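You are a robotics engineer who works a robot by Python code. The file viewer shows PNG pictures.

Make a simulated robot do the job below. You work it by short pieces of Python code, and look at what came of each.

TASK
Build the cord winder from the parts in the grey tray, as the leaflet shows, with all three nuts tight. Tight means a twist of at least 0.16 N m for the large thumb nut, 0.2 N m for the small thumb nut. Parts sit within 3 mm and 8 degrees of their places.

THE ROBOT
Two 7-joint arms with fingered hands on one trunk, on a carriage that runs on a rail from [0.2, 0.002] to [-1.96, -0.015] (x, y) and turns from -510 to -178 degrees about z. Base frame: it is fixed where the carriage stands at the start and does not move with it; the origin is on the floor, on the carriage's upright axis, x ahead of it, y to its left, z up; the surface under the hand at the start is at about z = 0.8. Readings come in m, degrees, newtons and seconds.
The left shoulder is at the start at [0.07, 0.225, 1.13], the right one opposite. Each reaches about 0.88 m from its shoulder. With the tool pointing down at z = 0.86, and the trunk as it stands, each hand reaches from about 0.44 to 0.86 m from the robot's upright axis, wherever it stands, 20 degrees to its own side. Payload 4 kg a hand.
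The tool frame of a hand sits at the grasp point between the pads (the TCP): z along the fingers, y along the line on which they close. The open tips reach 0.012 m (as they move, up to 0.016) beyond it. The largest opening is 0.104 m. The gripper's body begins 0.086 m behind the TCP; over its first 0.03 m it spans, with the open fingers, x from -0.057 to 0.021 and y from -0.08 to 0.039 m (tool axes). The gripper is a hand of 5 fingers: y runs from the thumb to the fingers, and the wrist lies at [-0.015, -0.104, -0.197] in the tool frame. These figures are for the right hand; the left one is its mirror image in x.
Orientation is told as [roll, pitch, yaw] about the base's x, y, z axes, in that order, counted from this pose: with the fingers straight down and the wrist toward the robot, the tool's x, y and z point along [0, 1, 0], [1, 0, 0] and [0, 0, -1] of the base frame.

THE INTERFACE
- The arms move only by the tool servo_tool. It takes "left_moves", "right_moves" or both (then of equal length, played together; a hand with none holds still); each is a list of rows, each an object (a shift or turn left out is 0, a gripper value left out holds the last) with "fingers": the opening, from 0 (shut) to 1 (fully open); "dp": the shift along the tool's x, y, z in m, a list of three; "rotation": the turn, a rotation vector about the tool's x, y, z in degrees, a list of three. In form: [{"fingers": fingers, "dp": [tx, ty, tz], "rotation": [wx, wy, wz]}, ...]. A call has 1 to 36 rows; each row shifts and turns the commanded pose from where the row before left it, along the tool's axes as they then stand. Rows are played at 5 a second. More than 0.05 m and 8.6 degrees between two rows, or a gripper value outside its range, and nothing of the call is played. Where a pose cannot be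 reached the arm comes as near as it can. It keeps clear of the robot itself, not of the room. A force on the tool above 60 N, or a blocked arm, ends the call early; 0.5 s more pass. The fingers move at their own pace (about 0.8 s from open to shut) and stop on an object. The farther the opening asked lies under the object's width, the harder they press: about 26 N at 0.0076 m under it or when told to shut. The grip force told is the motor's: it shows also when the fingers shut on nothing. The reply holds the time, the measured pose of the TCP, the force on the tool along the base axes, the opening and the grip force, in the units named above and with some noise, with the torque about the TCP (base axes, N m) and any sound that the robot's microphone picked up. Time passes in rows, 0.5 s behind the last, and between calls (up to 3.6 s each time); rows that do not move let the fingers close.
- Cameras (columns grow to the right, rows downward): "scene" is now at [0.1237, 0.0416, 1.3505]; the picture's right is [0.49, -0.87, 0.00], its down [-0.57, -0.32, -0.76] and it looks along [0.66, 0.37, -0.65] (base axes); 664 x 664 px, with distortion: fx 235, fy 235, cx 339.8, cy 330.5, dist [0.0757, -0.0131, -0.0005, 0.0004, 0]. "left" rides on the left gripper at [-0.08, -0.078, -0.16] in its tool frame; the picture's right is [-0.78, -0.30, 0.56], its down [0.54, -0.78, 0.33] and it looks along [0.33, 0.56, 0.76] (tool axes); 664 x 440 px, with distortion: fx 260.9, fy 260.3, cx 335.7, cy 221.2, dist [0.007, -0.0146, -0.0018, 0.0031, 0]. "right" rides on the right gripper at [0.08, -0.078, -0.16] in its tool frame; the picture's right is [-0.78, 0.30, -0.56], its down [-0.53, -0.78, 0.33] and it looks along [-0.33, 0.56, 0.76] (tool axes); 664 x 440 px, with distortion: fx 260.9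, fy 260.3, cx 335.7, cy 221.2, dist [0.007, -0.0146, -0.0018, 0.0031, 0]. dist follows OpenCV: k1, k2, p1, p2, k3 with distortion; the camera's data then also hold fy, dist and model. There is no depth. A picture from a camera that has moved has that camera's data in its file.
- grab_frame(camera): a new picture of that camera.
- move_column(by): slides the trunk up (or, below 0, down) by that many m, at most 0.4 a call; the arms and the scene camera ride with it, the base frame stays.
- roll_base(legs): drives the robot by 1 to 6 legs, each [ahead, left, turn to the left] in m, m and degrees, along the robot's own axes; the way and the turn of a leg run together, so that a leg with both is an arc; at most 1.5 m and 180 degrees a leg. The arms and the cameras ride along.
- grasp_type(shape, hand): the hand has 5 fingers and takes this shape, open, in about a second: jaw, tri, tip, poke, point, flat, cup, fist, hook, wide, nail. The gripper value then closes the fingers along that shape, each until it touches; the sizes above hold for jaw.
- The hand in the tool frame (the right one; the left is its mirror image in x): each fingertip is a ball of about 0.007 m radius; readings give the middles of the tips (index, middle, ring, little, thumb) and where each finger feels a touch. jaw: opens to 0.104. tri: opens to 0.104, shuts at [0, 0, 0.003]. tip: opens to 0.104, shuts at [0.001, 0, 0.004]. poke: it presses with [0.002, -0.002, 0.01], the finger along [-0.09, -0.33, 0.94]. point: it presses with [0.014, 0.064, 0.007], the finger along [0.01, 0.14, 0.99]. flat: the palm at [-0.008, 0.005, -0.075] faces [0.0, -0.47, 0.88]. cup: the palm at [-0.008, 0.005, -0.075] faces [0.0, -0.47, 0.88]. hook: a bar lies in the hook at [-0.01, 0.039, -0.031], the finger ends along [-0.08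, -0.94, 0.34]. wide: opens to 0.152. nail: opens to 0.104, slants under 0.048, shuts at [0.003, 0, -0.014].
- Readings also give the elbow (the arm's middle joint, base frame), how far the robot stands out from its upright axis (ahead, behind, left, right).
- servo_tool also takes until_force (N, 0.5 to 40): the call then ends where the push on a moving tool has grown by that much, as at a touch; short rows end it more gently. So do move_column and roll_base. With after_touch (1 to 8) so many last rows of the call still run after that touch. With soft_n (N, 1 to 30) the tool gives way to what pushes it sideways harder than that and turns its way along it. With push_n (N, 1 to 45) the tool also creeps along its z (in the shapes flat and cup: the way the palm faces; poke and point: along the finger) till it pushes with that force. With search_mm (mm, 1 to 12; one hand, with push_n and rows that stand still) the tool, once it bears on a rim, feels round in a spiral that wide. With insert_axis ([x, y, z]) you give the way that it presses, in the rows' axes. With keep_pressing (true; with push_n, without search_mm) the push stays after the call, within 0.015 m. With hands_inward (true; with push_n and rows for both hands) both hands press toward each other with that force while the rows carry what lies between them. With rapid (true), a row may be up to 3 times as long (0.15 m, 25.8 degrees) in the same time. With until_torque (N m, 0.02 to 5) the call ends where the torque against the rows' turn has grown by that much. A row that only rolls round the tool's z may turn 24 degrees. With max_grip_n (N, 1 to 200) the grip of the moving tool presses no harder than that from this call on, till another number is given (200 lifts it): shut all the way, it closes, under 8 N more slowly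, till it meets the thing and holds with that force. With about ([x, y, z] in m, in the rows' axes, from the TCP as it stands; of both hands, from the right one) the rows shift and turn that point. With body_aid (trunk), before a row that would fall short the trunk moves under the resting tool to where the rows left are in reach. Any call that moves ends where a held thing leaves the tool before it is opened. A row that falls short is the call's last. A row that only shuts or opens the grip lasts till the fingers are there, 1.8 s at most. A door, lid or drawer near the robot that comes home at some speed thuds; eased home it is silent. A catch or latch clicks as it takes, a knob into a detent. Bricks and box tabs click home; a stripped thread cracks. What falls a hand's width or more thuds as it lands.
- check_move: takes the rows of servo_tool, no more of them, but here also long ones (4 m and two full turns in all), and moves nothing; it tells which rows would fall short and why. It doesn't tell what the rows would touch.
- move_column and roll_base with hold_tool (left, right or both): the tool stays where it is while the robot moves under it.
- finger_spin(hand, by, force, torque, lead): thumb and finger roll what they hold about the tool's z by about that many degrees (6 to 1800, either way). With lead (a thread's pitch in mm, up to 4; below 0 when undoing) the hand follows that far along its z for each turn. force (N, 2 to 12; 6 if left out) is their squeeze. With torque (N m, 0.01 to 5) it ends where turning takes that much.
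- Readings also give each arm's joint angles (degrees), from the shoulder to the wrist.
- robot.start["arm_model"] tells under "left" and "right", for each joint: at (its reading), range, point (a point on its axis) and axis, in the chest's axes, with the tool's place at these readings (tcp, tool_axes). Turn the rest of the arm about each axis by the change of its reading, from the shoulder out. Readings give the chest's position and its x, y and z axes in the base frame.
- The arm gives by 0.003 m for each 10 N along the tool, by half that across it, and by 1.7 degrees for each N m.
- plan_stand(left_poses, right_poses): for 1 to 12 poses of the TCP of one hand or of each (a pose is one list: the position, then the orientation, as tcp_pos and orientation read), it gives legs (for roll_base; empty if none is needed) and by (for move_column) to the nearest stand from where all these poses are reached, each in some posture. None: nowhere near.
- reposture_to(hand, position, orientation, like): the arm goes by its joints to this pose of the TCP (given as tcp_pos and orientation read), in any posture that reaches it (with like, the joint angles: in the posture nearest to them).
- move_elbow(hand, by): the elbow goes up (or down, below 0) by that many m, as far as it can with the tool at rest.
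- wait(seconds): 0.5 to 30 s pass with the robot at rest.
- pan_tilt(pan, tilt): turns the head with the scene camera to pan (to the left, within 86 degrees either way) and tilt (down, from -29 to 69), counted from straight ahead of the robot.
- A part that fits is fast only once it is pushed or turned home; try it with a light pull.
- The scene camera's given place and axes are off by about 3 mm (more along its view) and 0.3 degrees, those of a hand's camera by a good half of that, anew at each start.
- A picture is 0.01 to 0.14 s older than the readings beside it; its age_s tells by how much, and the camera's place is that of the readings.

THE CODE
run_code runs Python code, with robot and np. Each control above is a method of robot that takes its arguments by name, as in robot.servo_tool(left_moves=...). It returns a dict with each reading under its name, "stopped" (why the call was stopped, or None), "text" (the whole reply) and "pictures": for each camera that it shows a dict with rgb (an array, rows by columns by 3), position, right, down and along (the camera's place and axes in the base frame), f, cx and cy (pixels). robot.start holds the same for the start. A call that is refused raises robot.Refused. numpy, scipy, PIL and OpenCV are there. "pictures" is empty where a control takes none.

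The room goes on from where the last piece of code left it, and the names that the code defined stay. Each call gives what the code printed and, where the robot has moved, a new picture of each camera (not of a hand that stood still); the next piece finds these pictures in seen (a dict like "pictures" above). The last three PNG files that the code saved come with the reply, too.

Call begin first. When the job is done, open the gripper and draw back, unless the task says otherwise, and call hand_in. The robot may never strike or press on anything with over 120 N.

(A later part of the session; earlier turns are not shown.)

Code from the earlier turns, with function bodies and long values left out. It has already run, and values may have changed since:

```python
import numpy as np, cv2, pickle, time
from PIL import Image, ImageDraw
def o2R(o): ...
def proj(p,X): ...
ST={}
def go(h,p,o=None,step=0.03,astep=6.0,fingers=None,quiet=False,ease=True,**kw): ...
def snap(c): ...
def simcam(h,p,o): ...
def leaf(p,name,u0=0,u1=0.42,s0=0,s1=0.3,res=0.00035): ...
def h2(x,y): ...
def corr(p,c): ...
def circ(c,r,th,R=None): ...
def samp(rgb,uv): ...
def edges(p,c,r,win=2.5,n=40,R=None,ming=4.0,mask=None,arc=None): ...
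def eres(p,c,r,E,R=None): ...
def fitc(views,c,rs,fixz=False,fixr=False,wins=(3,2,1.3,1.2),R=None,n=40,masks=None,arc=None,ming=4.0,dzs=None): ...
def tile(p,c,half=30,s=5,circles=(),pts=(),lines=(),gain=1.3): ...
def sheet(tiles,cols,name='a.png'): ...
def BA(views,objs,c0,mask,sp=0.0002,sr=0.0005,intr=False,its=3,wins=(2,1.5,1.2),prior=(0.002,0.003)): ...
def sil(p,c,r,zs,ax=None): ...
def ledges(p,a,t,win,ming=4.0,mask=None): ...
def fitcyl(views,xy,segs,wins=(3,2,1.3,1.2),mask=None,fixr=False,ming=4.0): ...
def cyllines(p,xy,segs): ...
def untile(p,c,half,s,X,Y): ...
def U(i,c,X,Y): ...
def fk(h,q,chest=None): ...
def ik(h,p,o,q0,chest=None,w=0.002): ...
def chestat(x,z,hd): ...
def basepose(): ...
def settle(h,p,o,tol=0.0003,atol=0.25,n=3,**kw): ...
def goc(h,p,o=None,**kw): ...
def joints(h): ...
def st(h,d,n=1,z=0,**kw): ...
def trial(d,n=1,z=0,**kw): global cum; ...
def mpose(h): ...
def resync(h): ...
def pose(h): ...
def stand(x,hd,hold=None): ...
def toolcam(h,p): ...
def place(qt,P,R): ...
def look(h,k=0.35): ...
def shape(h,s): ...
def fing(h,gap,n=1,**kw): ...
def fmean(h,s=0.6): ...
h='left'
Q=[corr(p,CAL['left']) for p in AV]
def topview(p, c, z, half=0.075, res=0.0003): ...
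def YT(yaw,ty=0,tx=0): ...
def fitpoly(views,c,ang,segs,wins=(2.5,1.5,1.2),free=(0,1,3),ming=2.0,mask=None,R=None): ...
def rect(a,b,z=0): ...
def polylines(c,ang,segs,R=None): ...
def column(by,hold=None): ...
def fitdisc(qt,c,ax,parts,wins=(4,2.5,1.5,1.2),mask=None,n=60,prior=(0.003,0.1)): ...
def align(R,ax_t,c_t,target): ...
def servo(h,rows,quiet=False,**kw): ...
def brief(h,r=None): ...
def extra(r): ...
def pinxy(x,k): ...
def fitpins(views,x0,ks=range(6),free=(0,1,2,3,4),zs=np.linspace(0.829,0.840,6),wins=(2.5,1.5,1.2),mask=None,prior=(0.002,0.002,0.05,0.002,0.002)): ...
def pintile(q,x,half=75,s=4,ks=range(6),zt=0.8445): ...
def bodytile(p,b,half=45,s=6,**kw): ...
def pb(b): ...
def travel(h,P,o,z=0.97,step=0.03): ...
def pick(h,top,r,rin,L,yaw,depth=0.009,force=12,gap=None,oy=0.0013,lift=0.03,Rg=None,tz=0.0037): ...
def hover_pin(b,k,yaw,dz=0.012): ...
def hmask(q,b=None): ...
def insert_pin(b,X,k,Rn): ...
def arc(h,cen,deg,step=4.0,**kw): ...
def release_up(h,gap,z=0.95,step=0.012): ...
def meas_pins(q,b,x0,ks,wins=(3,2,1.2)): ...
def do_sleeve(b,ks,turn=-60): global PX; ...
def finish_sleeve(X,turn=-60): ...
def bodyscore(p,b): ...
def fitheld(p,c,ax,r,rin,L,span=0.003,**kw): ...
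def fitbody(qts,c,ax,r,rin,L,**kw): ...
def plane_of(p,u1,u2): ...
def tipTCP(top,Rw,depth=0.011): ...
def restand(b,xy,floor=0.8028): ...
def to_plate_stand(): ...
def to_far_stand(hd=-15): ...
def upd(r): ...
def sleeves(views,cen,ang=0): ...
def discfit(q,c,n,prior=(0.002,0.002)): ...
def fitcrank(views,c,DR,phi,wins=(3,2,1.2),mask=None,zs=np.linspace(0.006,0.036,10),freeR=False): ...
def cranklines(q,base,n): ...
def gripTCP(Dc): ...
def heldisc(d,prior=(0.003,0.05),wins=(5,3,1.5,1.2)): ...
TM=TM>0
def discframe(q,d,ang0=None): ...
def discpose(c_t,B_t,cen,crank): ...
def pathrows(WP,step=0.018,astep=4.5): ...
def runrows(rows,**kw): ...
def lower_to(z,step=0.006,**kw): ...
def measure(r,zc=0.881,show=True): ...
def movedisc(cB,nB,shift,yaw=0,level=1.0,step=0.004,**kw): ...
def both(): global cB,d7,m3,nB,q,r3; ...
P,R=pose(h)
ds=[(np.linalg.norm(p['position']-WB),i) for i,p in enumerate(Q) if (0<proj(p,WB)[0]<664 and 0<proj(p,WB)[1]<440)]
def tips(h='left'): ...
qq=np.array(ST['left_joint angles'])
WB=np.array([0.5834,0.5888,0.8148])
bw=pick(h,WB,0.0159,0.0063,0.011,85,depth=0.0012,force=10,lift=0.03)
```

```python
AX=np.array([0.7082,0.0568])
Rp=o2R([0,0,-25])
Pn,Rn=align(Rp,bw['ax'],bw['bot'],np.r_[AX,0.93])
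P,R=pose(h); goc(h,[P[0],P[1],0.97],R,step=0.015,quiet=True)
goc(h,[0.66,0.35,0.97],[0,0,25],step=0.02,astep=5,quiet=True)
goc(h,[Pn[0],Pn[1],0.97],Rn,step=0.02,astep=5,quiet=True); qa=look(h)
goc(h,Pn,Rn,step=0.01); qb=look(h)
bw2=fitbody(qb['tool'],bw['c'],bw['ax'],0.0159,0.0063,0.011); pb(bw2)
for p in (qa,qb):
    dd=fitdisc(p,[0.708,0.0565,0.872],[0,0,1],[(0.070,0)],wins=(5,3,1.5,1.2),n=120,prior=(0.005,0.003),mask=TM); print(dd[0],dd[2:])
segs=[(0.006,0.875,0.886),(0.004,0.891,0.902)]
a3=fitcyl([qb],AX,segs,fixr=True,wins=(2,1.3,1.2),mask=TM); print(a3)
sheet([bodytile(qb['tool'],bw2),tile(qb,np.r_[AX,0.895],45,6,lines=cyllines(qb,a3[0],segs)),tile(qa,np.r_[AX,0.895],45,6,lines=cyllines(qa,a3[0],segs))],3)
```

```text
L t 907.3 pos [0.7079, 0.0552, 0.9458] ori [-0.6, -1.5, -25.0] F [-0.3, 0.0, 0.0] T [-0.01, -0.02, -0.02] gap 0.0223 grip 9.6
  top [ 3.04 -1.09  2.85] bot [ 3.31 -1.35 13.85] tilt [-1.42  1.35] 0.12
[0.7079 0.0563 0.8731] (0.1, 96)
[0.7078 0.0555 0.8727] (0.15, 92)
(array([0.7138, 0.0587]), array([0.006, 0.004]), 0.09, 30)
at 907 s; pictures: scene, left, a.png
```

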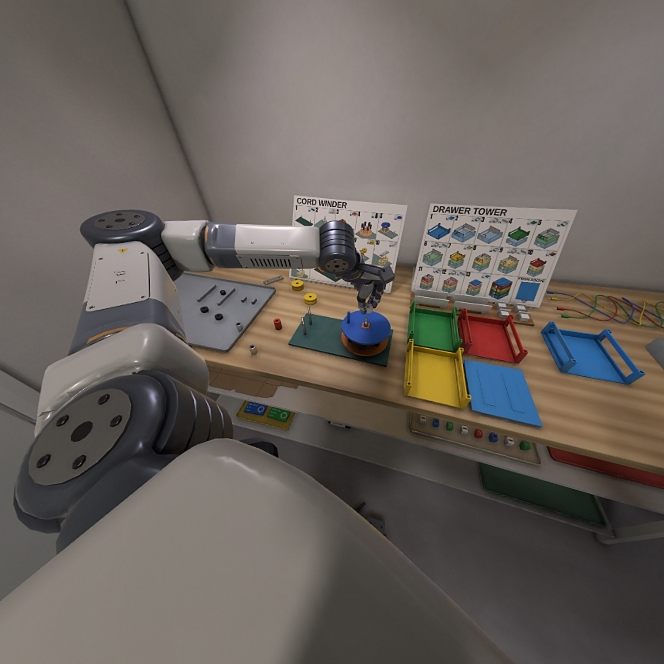

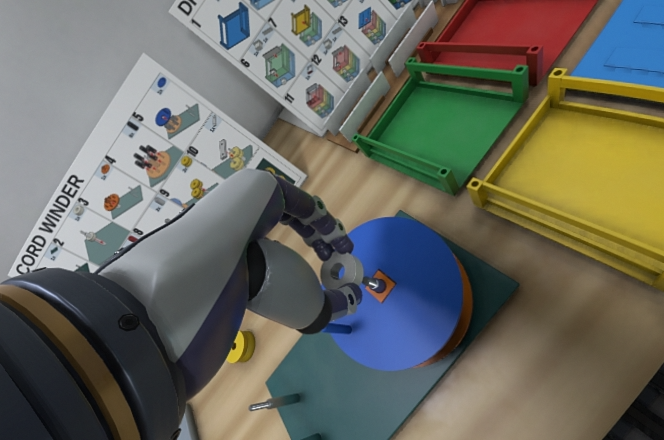

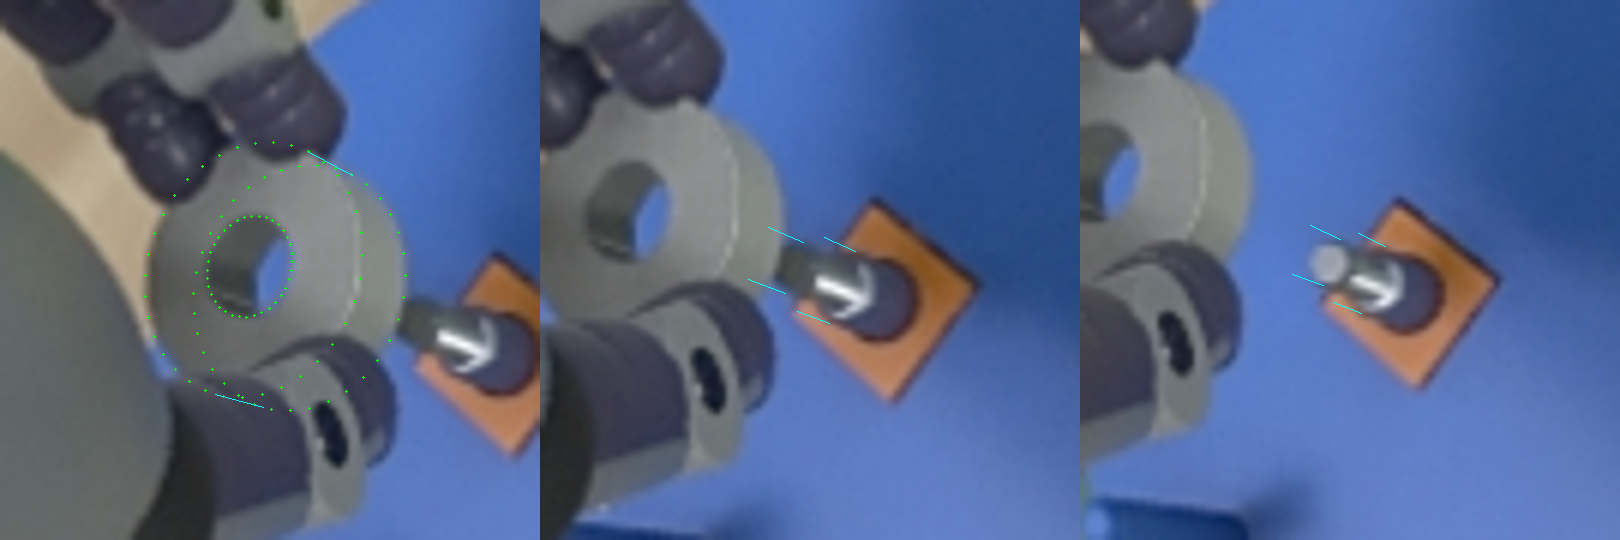

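```python
hb=[fitc([p],[0.7080,0.056,0.8735],[0.0065],fixz=True,wins=(2,1.3),arc=(150,330))[0] for p in (qa,qb)]; print(hb)
print(fitc([qa],[0.708,0.0562,0.9046],[0.003],fixz=True,wins=(2,1.3)))
AXl=np.array([0.7080,0.0560])
Pn,Rn=align(Rp,bw2['ax'],bw2['bot'],np.r_[AXl,0.909]); go(h,Pn,Rn,step=0.007,until_force=3)
qc=look(h); bw3=fitbody(qc['tool'],bw2['c'],bw2['ax'],0.0159,0.0063,0.011); pb(bw3)
dd=fitdisc(qc,[0.708,0.0565,0.872],[0,0,1],[(0.070,0)],wins=(5,3,1.5,1.2),n=120,prior=(0.005,0.003),mask=TM); print(dd[0],dd[2:], 'washer bot',qc['tcp']+qc['Rt']@bw3['bot'])
sheet([bodytile(qc['tool'],bw3,45,8)],1)
```

```text
[array([0.7081, 0.057 , 0.8735]), array([0.7078, 0.0565, 0.8735])]
(array([0.7072, 0.0569, 0.9046]), array([0.0028]), 0.06, 42)
L t 909.1 pos [0.7073, 0.0538, 0.9231] ori [-1.3, -1.3, -25.0] F [0.2, 0.3, -1.0] T [0.04, -0.02, -0.01] gap 0.0221 grip 10.0
  top [ 3.06 -1.05  2.86] bot [ 3.31 -1.31 13.86] tilt [-1.33  1.32] 0.13
[0.7082 0.0561 0.8723] (0.15, 87) washer bot [0.7086 0.0562 0.9094]
at 909 s; pictures: scene, left, a.png
```

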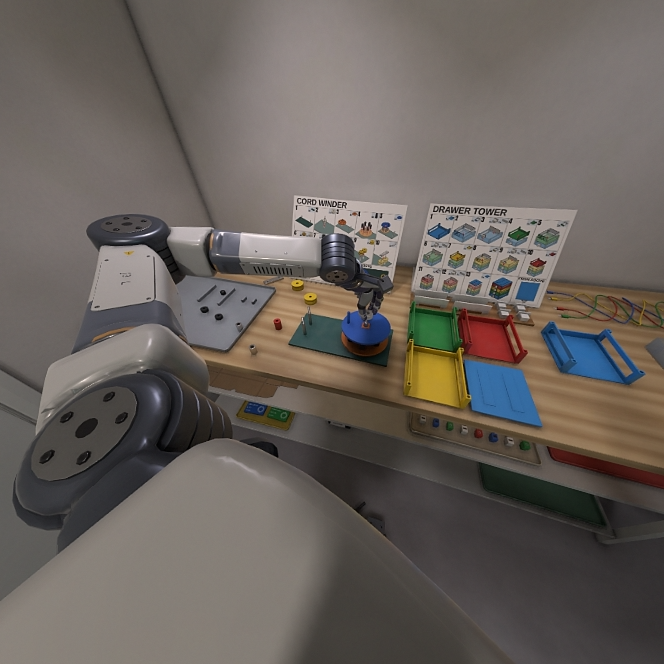

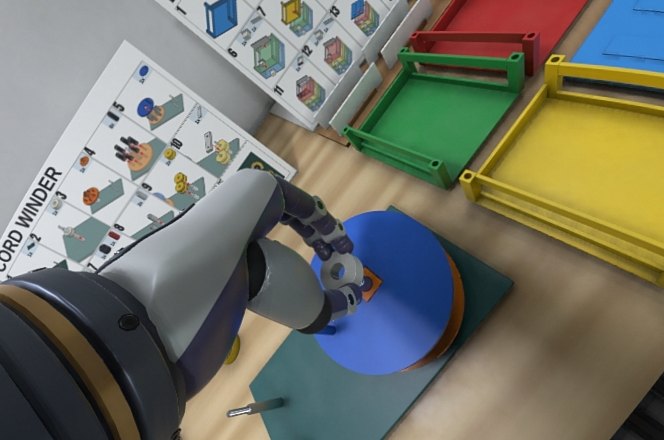

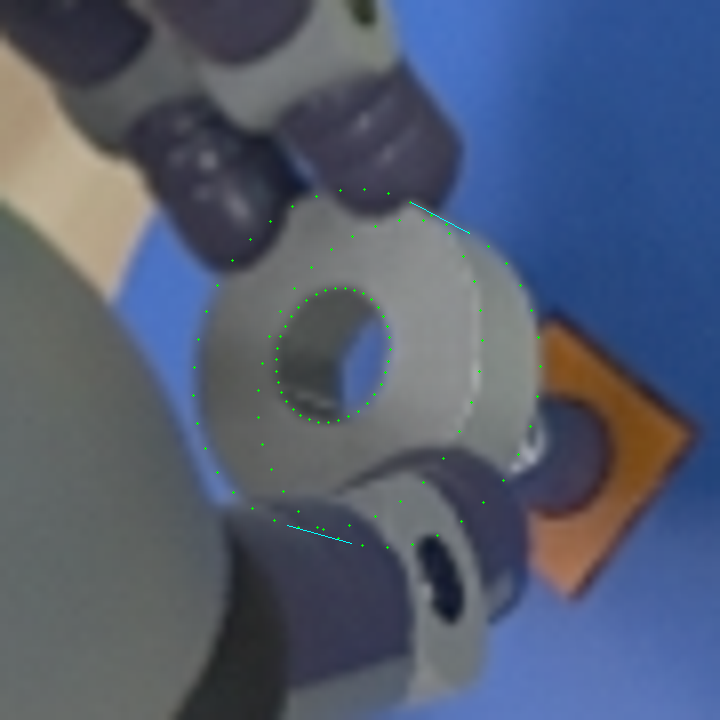

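```python
Pn,Rn=align(pose(h)[1],bw3['ax'],bw3['bot'],[0.7081,0.0562,0.8725])
r=go(h,Pn,Rn,step=0.004,until_force=3)
qc=look(h); bw4=fitbody(qc['tool'],bw3['c'],bw3['ax'],0.0159,0.0063,0.011); pb(bw4); print('washer bot',qc['tcp']+qc['Rt']@bw4['bot'])
sheet([bodytile(qc['tool'],bw4,45,8)],1)
```

```text
L t 912.6 pos [0.7081, 0.0523, 0.8895] ori [-1.3, -1.3, -25.0] F [-0.7, 0.7, 0.7] T [0.05, 0.03, -0.02] gap 0.0221 grip 10.5
  > stopped in row 13 (left hand): FORCE
  top [ 3.48 -0.98  2.87] bot [ 3.64 -1.58 13.85] tilt [-0.82  3.16] 0.17
washer bot [0.7078 0.0563 0.8755]
at 913 s; pictures: scene, left, a.png
```

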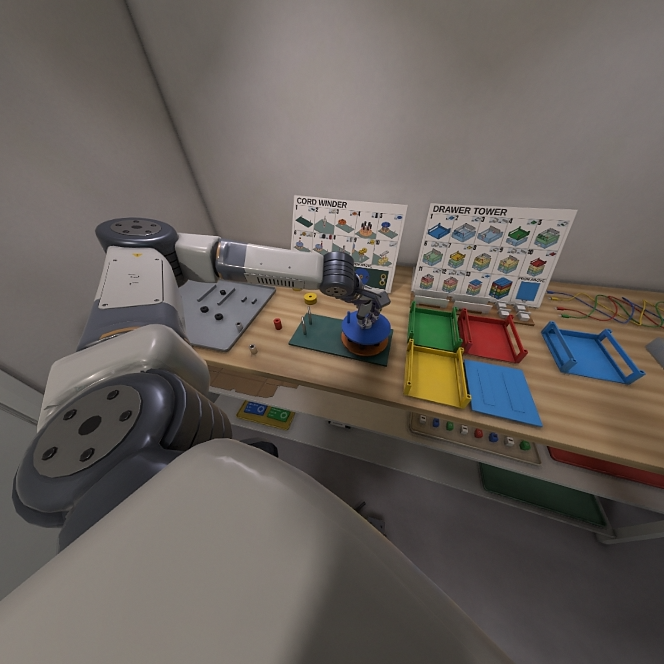

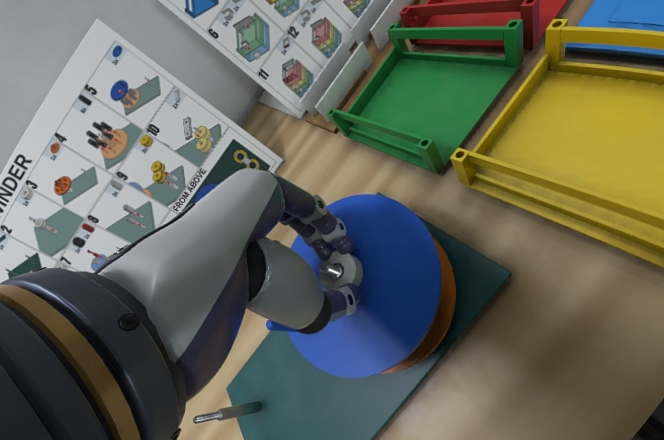

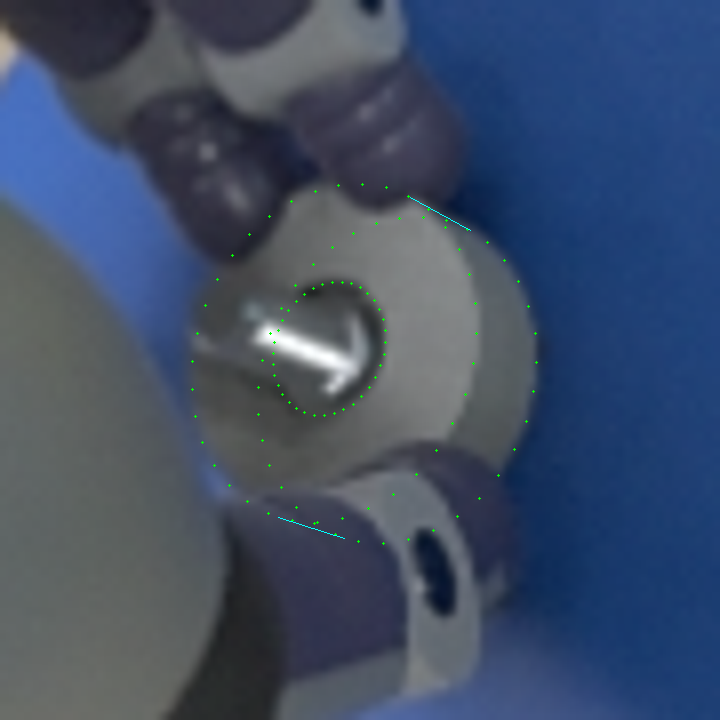

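```python
release_up(h,0.045,z=0.94)
va=look(h)
goc(h,[0.708,0.056,0.945],[0,0,15],quiet=True); vb=look(h)
goc(h,[0.735,0.10,0.95],[0,0,-20],quiet=True); vc=look(h)
goc(h,[0.70,0.056,0.945],[0,0,-70],quiet=True); vd=look(h)
AV=[va,vb,vc,vd]
print('washer',fitc(AV,[0.708,0.0565,0.885],[0.0159],masks=[TM]*4))
print('disc',fitc(AV,[0.708,0.0565,0.872],[0.07],masks=[TM]*4,n=100))
at=fitc(AV,[0.708,0.0565,0.903],[0.003],masks=[TM]*4,wins=(2,1.3,1.2)); print('axle tip',at)
print('axle cyl',fitcyl(AV,[0.708,0.0565],[(0.004,0.891,0.901)],wins=(2,1.3,1.2),mask=TM))
sheet([tile(p,[0.708,0.0565,0.892],32,8,circles=[(at[0],at[1][0])]) for p in AV],2)
```

```text
L t 917.5 pos [0.7075, 0.0528, 0.938] ori [-1.3, -1.4, -25.0] F [-0.4, 0.2, -0.3] T [0.0, -0.03, -0.02] gap 0.0463 grip 0.1
washer (array([0.7081, 0.0565, 0.8862]), array([0.0158]), 0.37, 105)
disc (array([0.708 , 0.0562, 0.8725]), array([0.0702]), 0.31, 293)
axle tip (array([0.7076, 0.0565, 0.902 ]), array([0.0039]), 0.08, 50)
axle cyl (array([0.7093, 0.0565]), array([0.0042]), 0.26, 36)
at 925 s; pictures: scene, left, a.png
```

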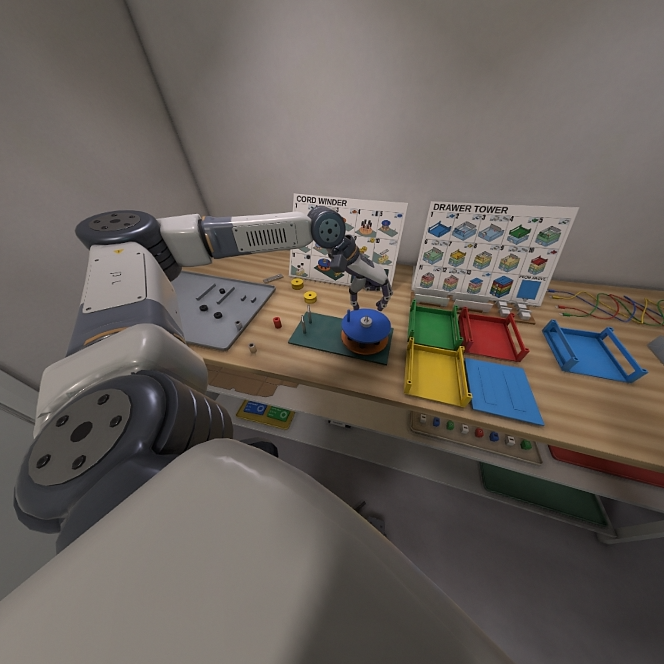

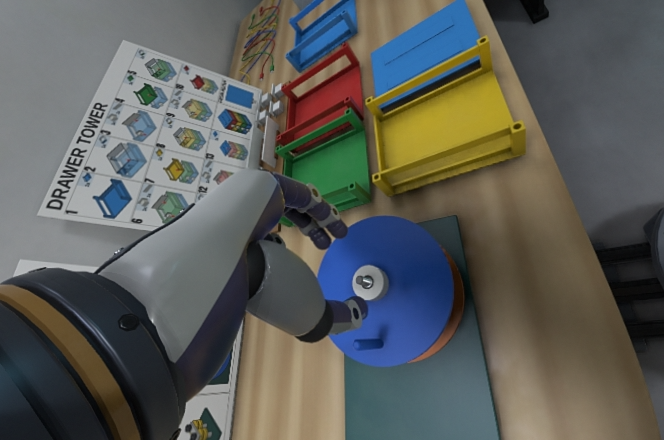

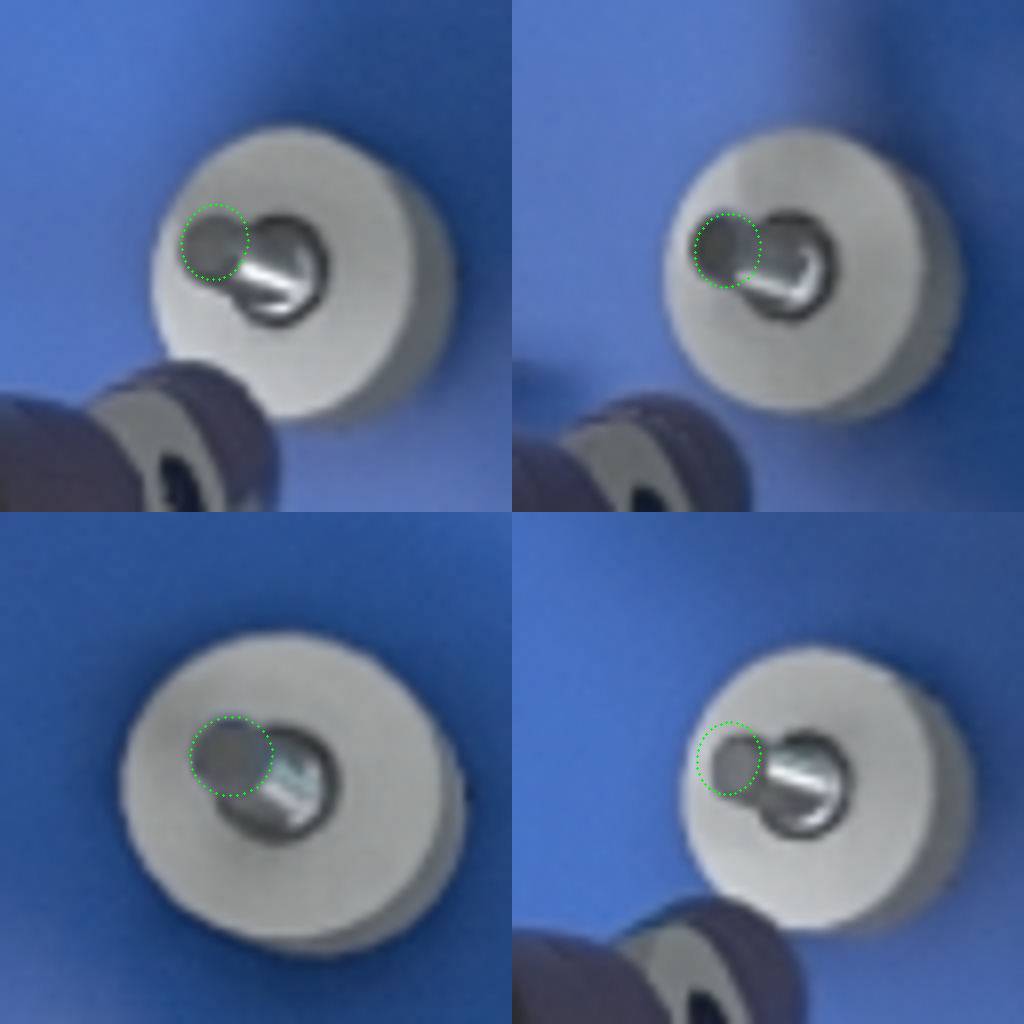

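```python
NB=np.array([0.544,0.7423,0.8118])
P,R=pose(h); goc(h,[0.70,0.08,0.98],[0,0,-50],quiet=True)
goc(h,[0.64,0.45,0.97],[0,0,30],quiet=True)
goc(h,[0.57,0.70,0.93],[0,0,70],quiet=True); n1_=look(h)
fing(h,0.05,1,quiet=True)
goc(h,[0.544,0.742,0.87],[0,0,100],step=0.02); joints(h); n2_=look(h)
bb=fitbody([n1_,n2_],NB,[0,0,1],0.0165,0.004,0.012,wins=(4,3,2,1.3),tprior=0.001,zprior=0.003); pb(bb)
print(fitc([n1_,n2_],bb['c'],[0.0165,0.004]))
sheet([bodytile(n1_,bb,40,8),bodytile(n2_,bb,40,8),tile(n1_,bb['c'],40,8,gain=1.6),tile(n2_,bb['c'],40,8,gain=1.6)],2)
Image.fromarray(topview(n2_,NB,0.812,0.05,0.0002)).save('b.png')
```

```text
L t 935.9 pos [0.5452, 0.7418, 0.8706] ori [-0.4, 0.1, 100.1] F [-0.2, -0.3, -0.2] T [-0.03, 0.01, 0.0] gap 0.049 grip 0.1
   j [111.2, 119.3, -105.6, 73.4, 42.9, -84.2, 82.6] elbow [0.2518, 0.5105, 1.0751] out [0.489, 2.105, 0.919, 1.088]
  top [544.14 743.91 812.32] bot [544.15 743.91 800.32] tilt [-0.   -0.01] 0.45
(array([0.5447, 0.7425, 0.8142]), array([0.0166, 0.0037]), 0.27, 154)
at 936 s; pictures: scene, left, a.png, b.png
```

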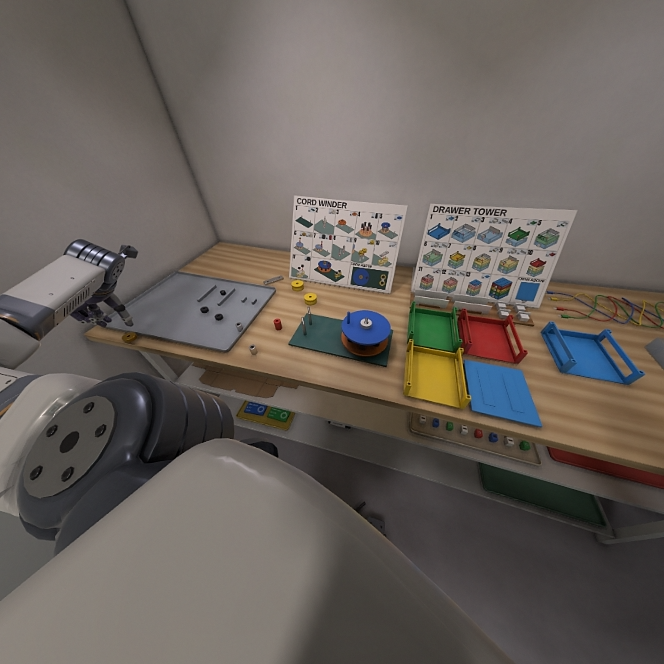

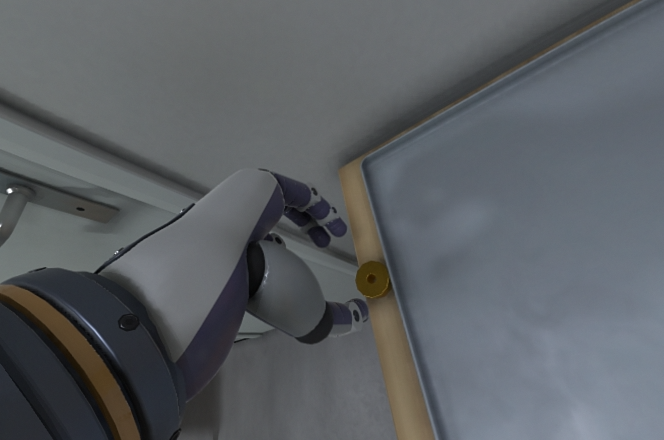

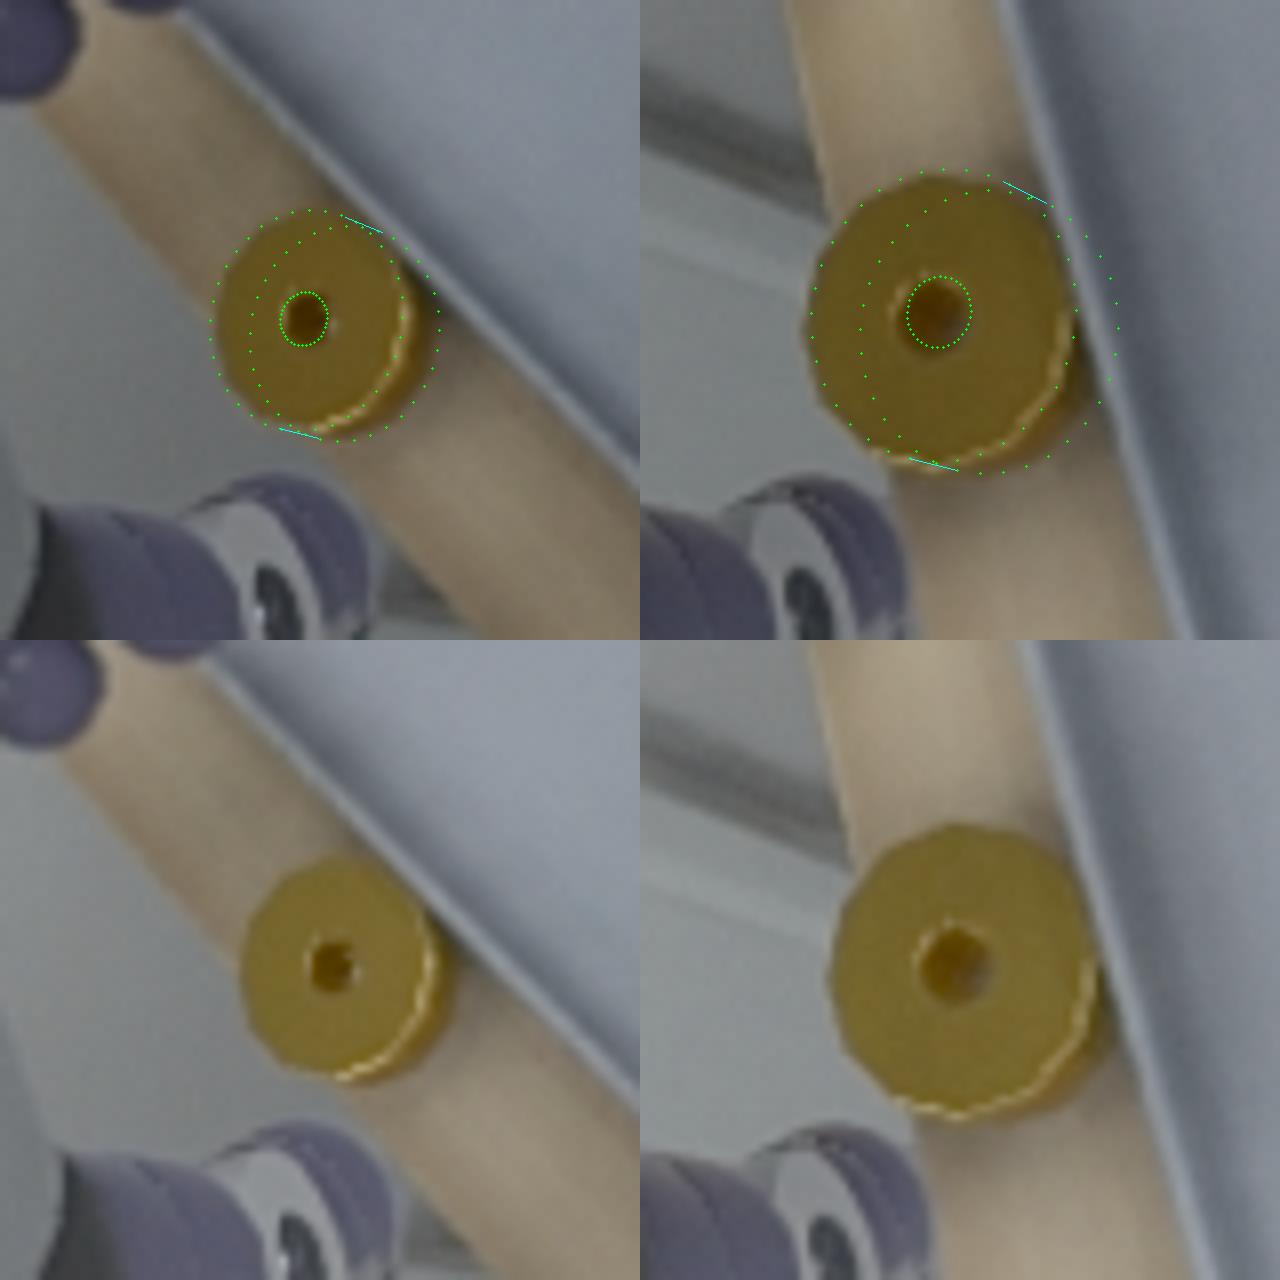

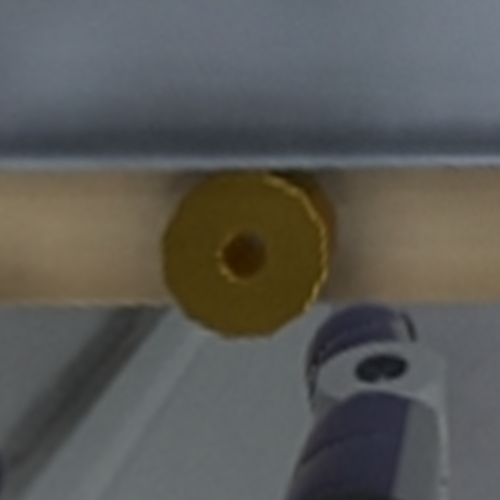

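```python
cN=fitc([n2_],[0.5435,0.743,0.8118],[0.0163,0.0038],fixz=True); print(cN)
Rg=o2R([0,0,98])
def tcpfor(c,z,Rg,ox=0.001,oy=0.0): 
    p=np.array(c)-Rg@[ox,oy,0]; p[2]=z; return p
go(h,tcpfor(cN[0],0.838,Rg),Rg,step=0.01,quiet=True); n3_=look(h)
cN=fitc([n3_],cN[0],[0.0163,0.0038],fixz=True); print(cN)
r=go(h,tcpfor(cN[0],0.8125,Rg),Rg,step=0.004,until_force=2.5)
print(ST.get('left_touch'))
n4_=look(h); print(fitc([n4_],cN[0],[0.0163,0.0038],fixz=True))
sheet([tile(n3_,cN[0],60,5),tile(n4_,cN[0],60,5)],2)
```

```text
(array([0.543 , 0.7435, 0.8118]), array([0.0167, 0.0042]), 0.13, 81)
(array([0.5437, 0.7436, 0.8118]), array([0.0163, 0.0039]), 0.15, 82)
L t 939.8 pos [0.544, 0.7429, 0.8143] ori [-0.1, 0.2, 98.2] F [-0.5, -0.5, -0.7] T [0.01, -0.02, -0.02] gap 0.049 grip 0.1
None
(array([0.5448, 0.7431, 0.8118]), array([0.0165, 0.004 ]), 0.12, 78)
at 940 s; pictures: scene, left, a.png
```

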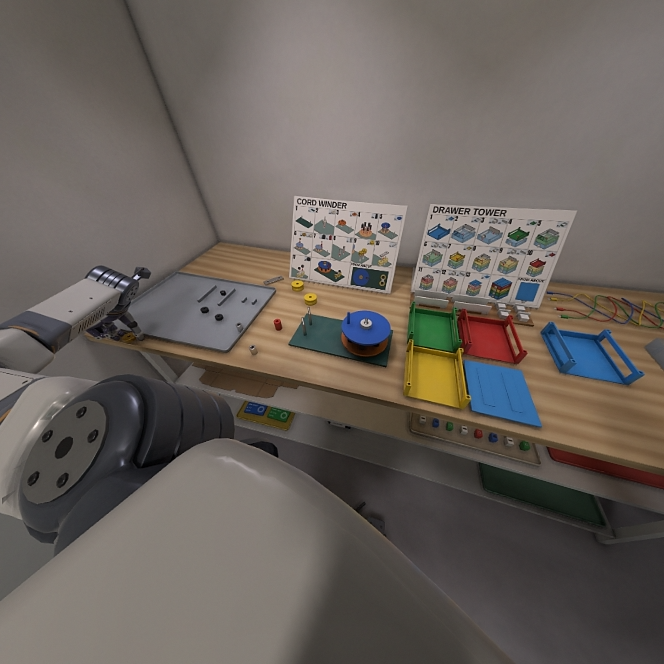

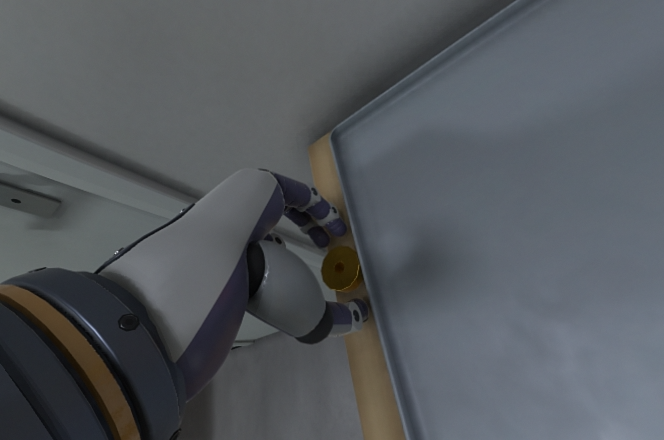

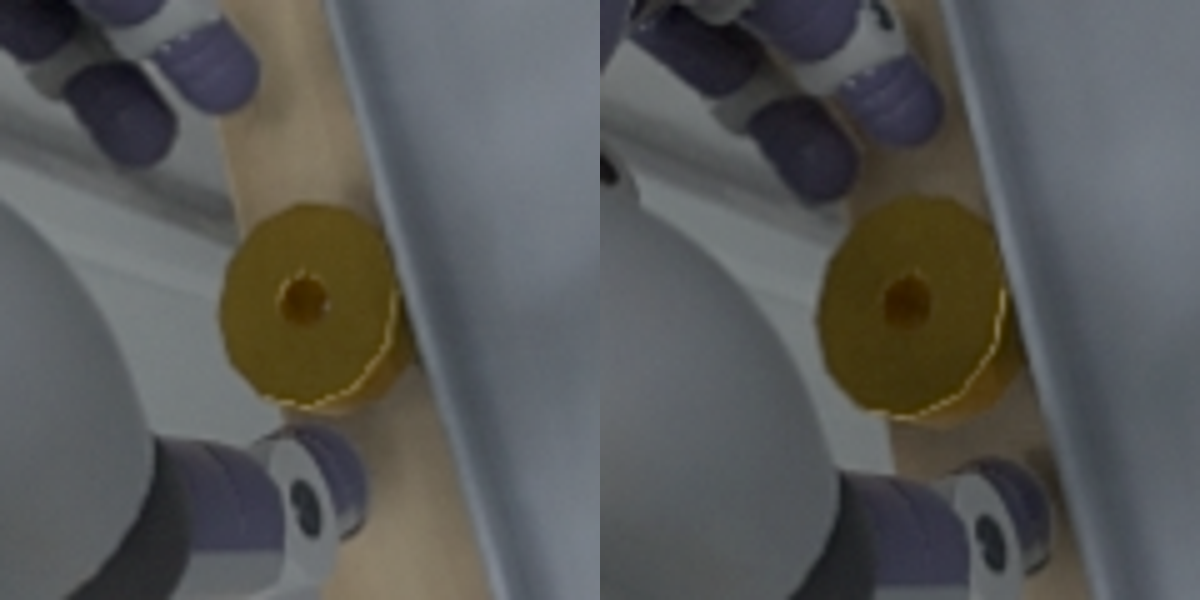

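```python
P,R=pose(h)
r=go(h,P-[0,0,0.005],R,step=0.0012,until_force=2,ease=False); print(r.get('left_touch'), pose(h)[0], fmean(h))
P,R=pose(h)
if r['stopped']: go(h,P+[0,0,0.0012],R,step=0.002)
fing(h,0,1,max_grip_n=10,quiet=True); r=servo(h,[{}]*3); print(r.get('left_touch'))
P,R=pose(h); n5_=look(h)
bn=fitbody(n5_['tool'],R.T@(np.array([0.5442,0.7433,0.8118])-P),R.T@[0,0,1.],0.0164,0.004,0.012); pb(bn)
go(h,P+[-0.001,0,0.006],R,step=0.003); n6_=look(h)
bn2=fitbody(n6_['tool'],bn['c'],bn['ax'],0.0164,0.004,0.012); pb(bn2)
sheet([bodytile(n5_['tool'],bn,45,7),bodytile(n6_['tool'],bn2,45,7)],2)
```

```text
L t 941.3 pos [0.545, 0.744, 0.8122] ori [-0.1, 0.2, 98.2] F [-0.7, -0.2, 0.2] T [0.04, 0.01, -0.03] gap 0.0502 grip 0.0
  > stopped in row 5 (left hand): FORCE
None [0.5445 0.7435 0.8122] [-0.32  0.19  0.31]
L t 942.3 pos [0.5435, 0.7436, 0.8134] ori [-0.1, 0.2, 98.2] F [-1.0, -0.2, -0.5] T [-0.03, -0.02, -0.03] gap 0.0503 grip 0.1
L t 945.0 pos [0.5435, 0.7435, 0.8134] ori [-0.1, 0.2, 98.2] F [-0.5, 0.1, 0.1] T [0.01, 0.01, -0.01] gap 0.0256 grip 9.6
[[-0.0059, 0.0151, 0.004], [0.0086, 0.0147, 0.004], None, None, [-0.0007, -0.016, 0.0031]]
  top [0.34 1.02 1.61] bot [ 0.99  1.18 13.59] tilt [-3.1  -0.81] 0.19
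L t 946.7 pos [0.5434, 0.7434, 0.819] ori [-0.1, 0.2, 98.2] F [-0.1, -0.2, 0.1] T [0.02, 0.03, 0.0] gap 0.0262 grip 9.7
  top [0.46 1.18 1.61] bot [ 0.37  1.76 13.6 ] tilt [ 0.44 -2.74] 0.22
at 947 s; pictures: scene, left, a.png
```

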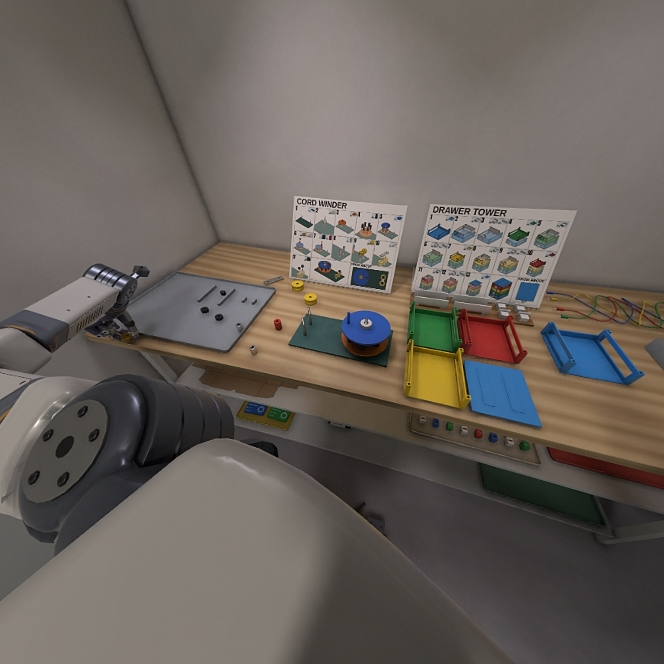

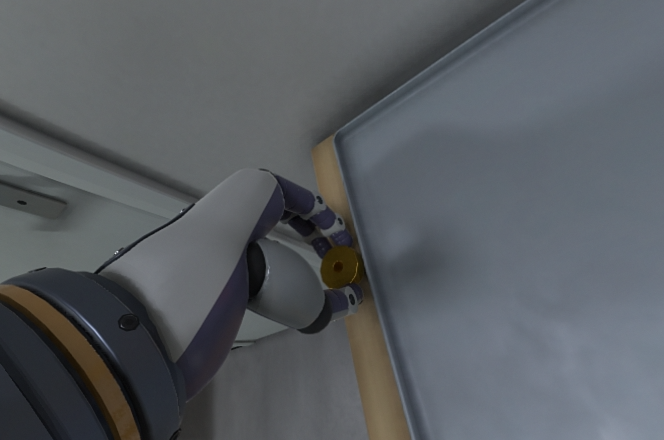

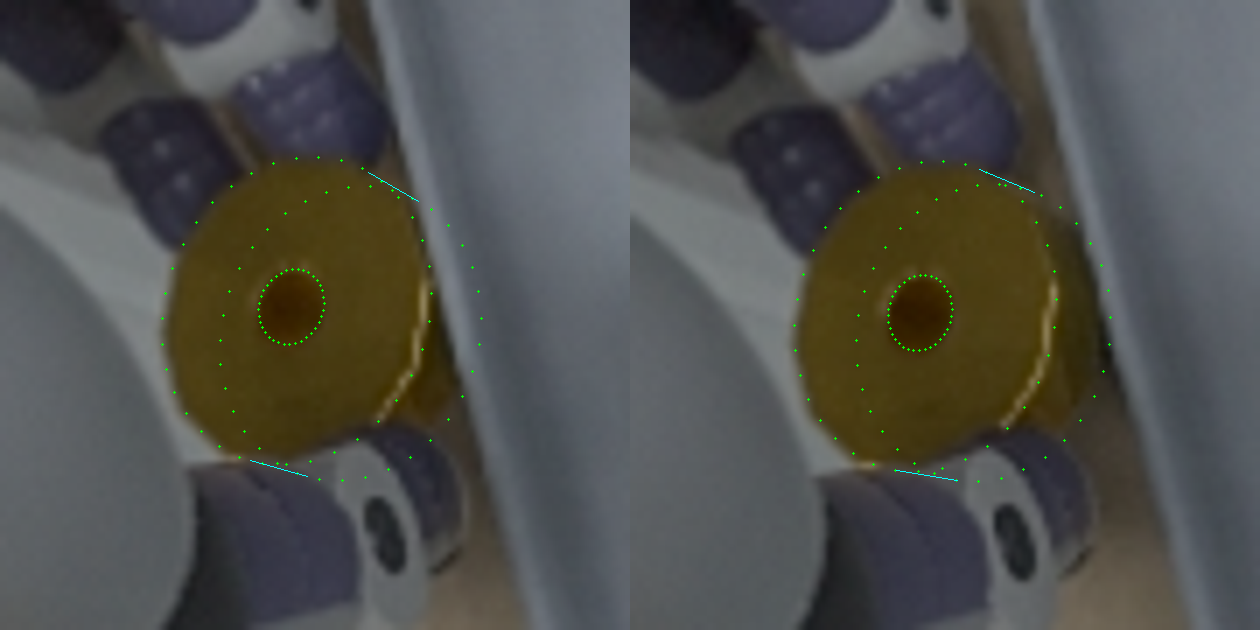

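```python
P,R=pose(h); go(h,P+[0,0,0.02],R,step=0.006,quiet=True)
goc(h,[0.60,0.70,0.90],R,step=0.015,quiet=True); n7_=look(h)
bn3=fitbody(n7_['tool'],bn2['c'],bn2['ax'],0.0164,0.004,0.0105); pb(bn3)
goc(h,[0.62,0.60,0.97],[0,0,70],step=0.02,astep=5,quiet=True)
goc(h,[0.66,0.35,0.97],[0,0,30],step=0.02,astep=5,quiet=True)
AX=np.array([0.7079,0.0564]); Rp=o2R([0,0,10])
goc(h,[AX[0],AX[1],0.97],Rp,step=0.02,astep=5,quiet=True); qa=look(h)
goc(h,[AX[0],AX[1],0.945],Rp,step=0.01); qb=look(h); joints(h); print(ST["left joints allow a turn about the tool's z of"])
bn4=fitbody(qb['tool'],bn3['c'],bn3['ax'],0.0164,0.004,0.0105); pb(bn4)
sheet([bodytile(n7_['tool'],bn3,45,7),bodytile(qb['tool'],bn4,45,7),tile(n7_['tool'],bn3['c'],45,7,gain=1.7),tile(qb['tool'],bn3['c'],45,7,gain=1.7)],2)
```

```text
top [2.07 1.64 1.62] bot [ 1.7   1.32 12.11] tilt [2.01 1.73] 0.24
L t 961.8 pos [0.7074, 0.0577, 0.9452] ori [-0.2, 0.1, 10.0] F [-0.2, 0.2, -0.2] T [-0.02, -0.01, 0.06] gap 0.0262 grip 9.6
   j [104.9, 61.6, -105.4, 118.1, 58.0, -85.9, 93.4] elbow [0.5266, 0.3637, 1.1693] out [0.585, 2.105, 0.587, 1.088]
[240.0, -110.0]
  top [1.85 1.73 1.63] bot [ 2.27  1.11 12.1 ] tilt [-2.32  3.4 ] 0.23
at 962 s; pictures: scene, left, a.png
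```

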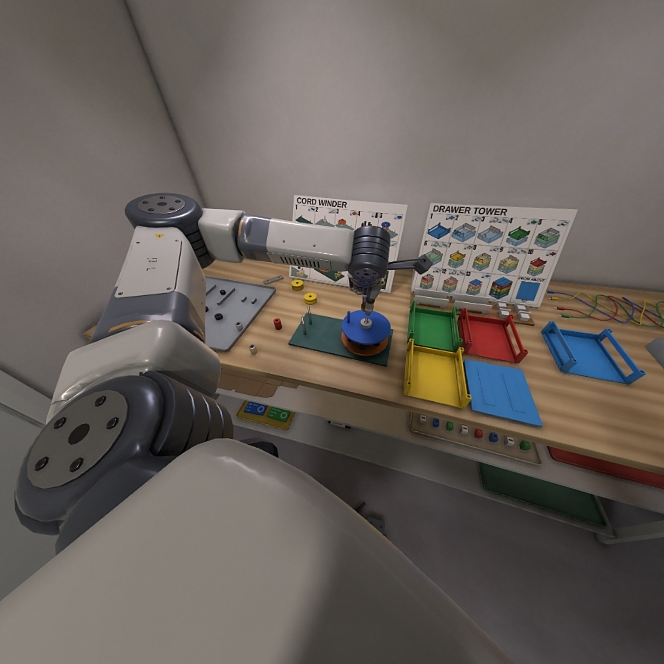

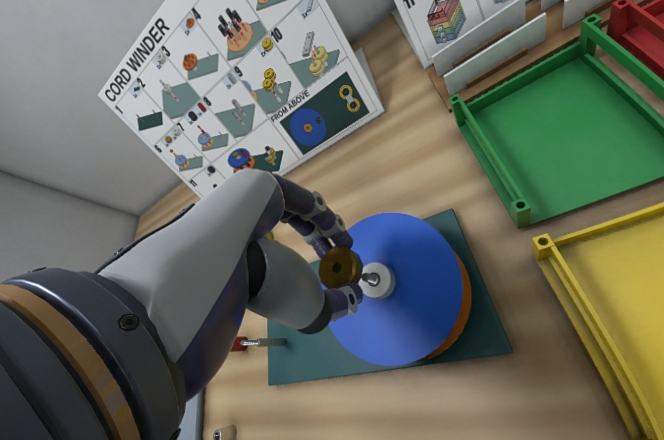

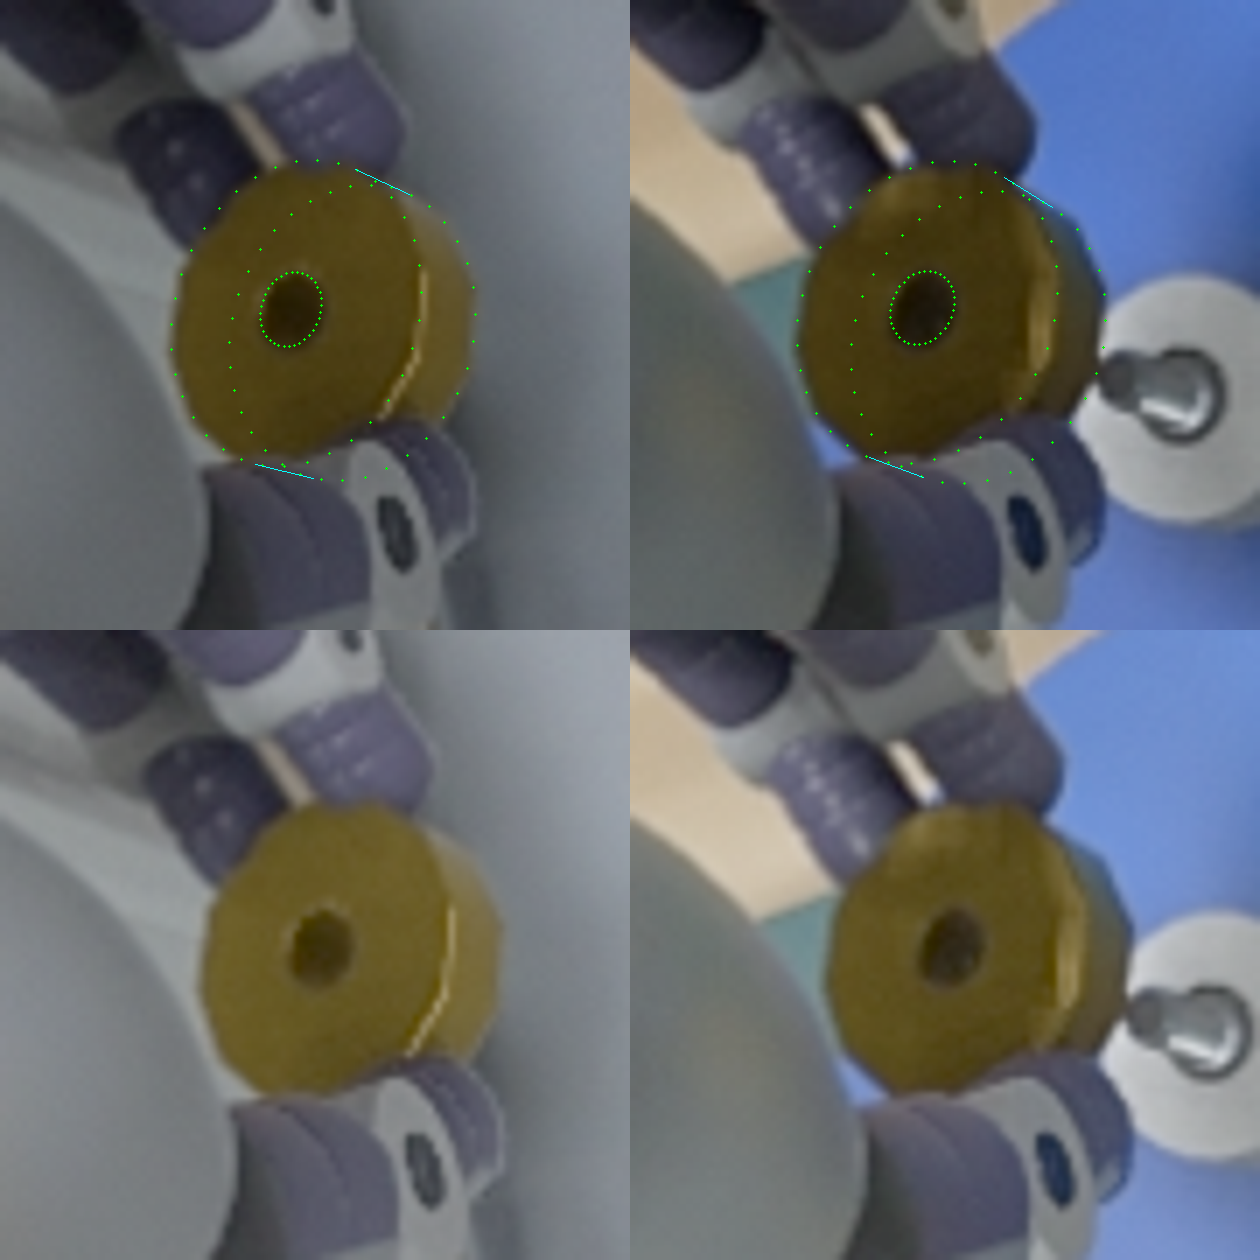

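```python
for p in (qa,qb):
    print(fitc([p],[0.708,0.0565,0.8862],[0.0159,0.0063],fixz=True,masks=[TM],wins=(2,1.3,1.2)))
    dd=fitdisc(p,[0.708,0.0565,0.872],[0,0,1],[(0.070,0)],wins=(5,3,1.5,1.2),n=120,prior=(0.005,0.003),mask=TM); print(dd[0],dd[2:])
cnut=np.array([0.0023,0.0020,0.0146])
Rp=o2R([0,0,10])
AXl=np.array([0.7080,0.0565])
go(h,np.r_[AXl,0.909]-Rp@cnut,Rp,step=0.008,until_force=2.5)
qc=look(h); dd=fitdisc(qc,[0.708,0.0565,0.872],[0,0,1],[(0.070,0)],wins=(5,3,1.5,1.2),n=120,prior=(0.005,0.003),mask=TM); print(dd[0],dd[2:])
w_=fitc([qc],[0.708,0.0565,0.8862],[0.0159],fixz=True,fixr=True,masks=[TM],wins=(2,1.3,1.2),arc=(170,330)); print(w_)
bn5=fitbody(qc['tool'],[0.0023,0.002,0.0026],[0,0,-1],0.0166,0.004,0.011,tprior=0.01); pb(bn5); print('nut',qc['tcp']+qc['Rt']@bn5['bot'])
sheet([bodytile(qc['tool'],bn5,55,7),tile(qc,w_[0],55,7,circles=[(w_[0],0.0159)])],2)
```

```text
(array([0.7091, 0.0562, 0.8862]), array([0.0159, 0.0064]), 0.09, 82)
[0.7089 0.0556 0.8729] (0.09, 95)
(array([0.7083, 0.057 , 0.8862]), array([0.0158, 0.0064]), 0.12, 71)
[0.7082 0.0566 0.8722] (0.1, 91)
L t 963.4 pos [0.7057, 0.0533, 0.9239] ori [-0.2, 0.1, 10.0] F [-0.2, 0.0, -1.5] T [-0.01, 0.01, -0.03] gap 0.0262 grip 10.2
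[0.7094 0.0563 0.8719] (0.09, 88)
(array([0.7096, 0.0565, 0.8862]), array([0.0159]), 0.12, 32)
  top [2.51 2.01 2.63] bot [ 2.83  1.86 13.63] tilt [-1.64  0.79] 0.17
nut [0.708  0.0567 0.9096]
at 963 s; pictures: scene, left, a.png
```

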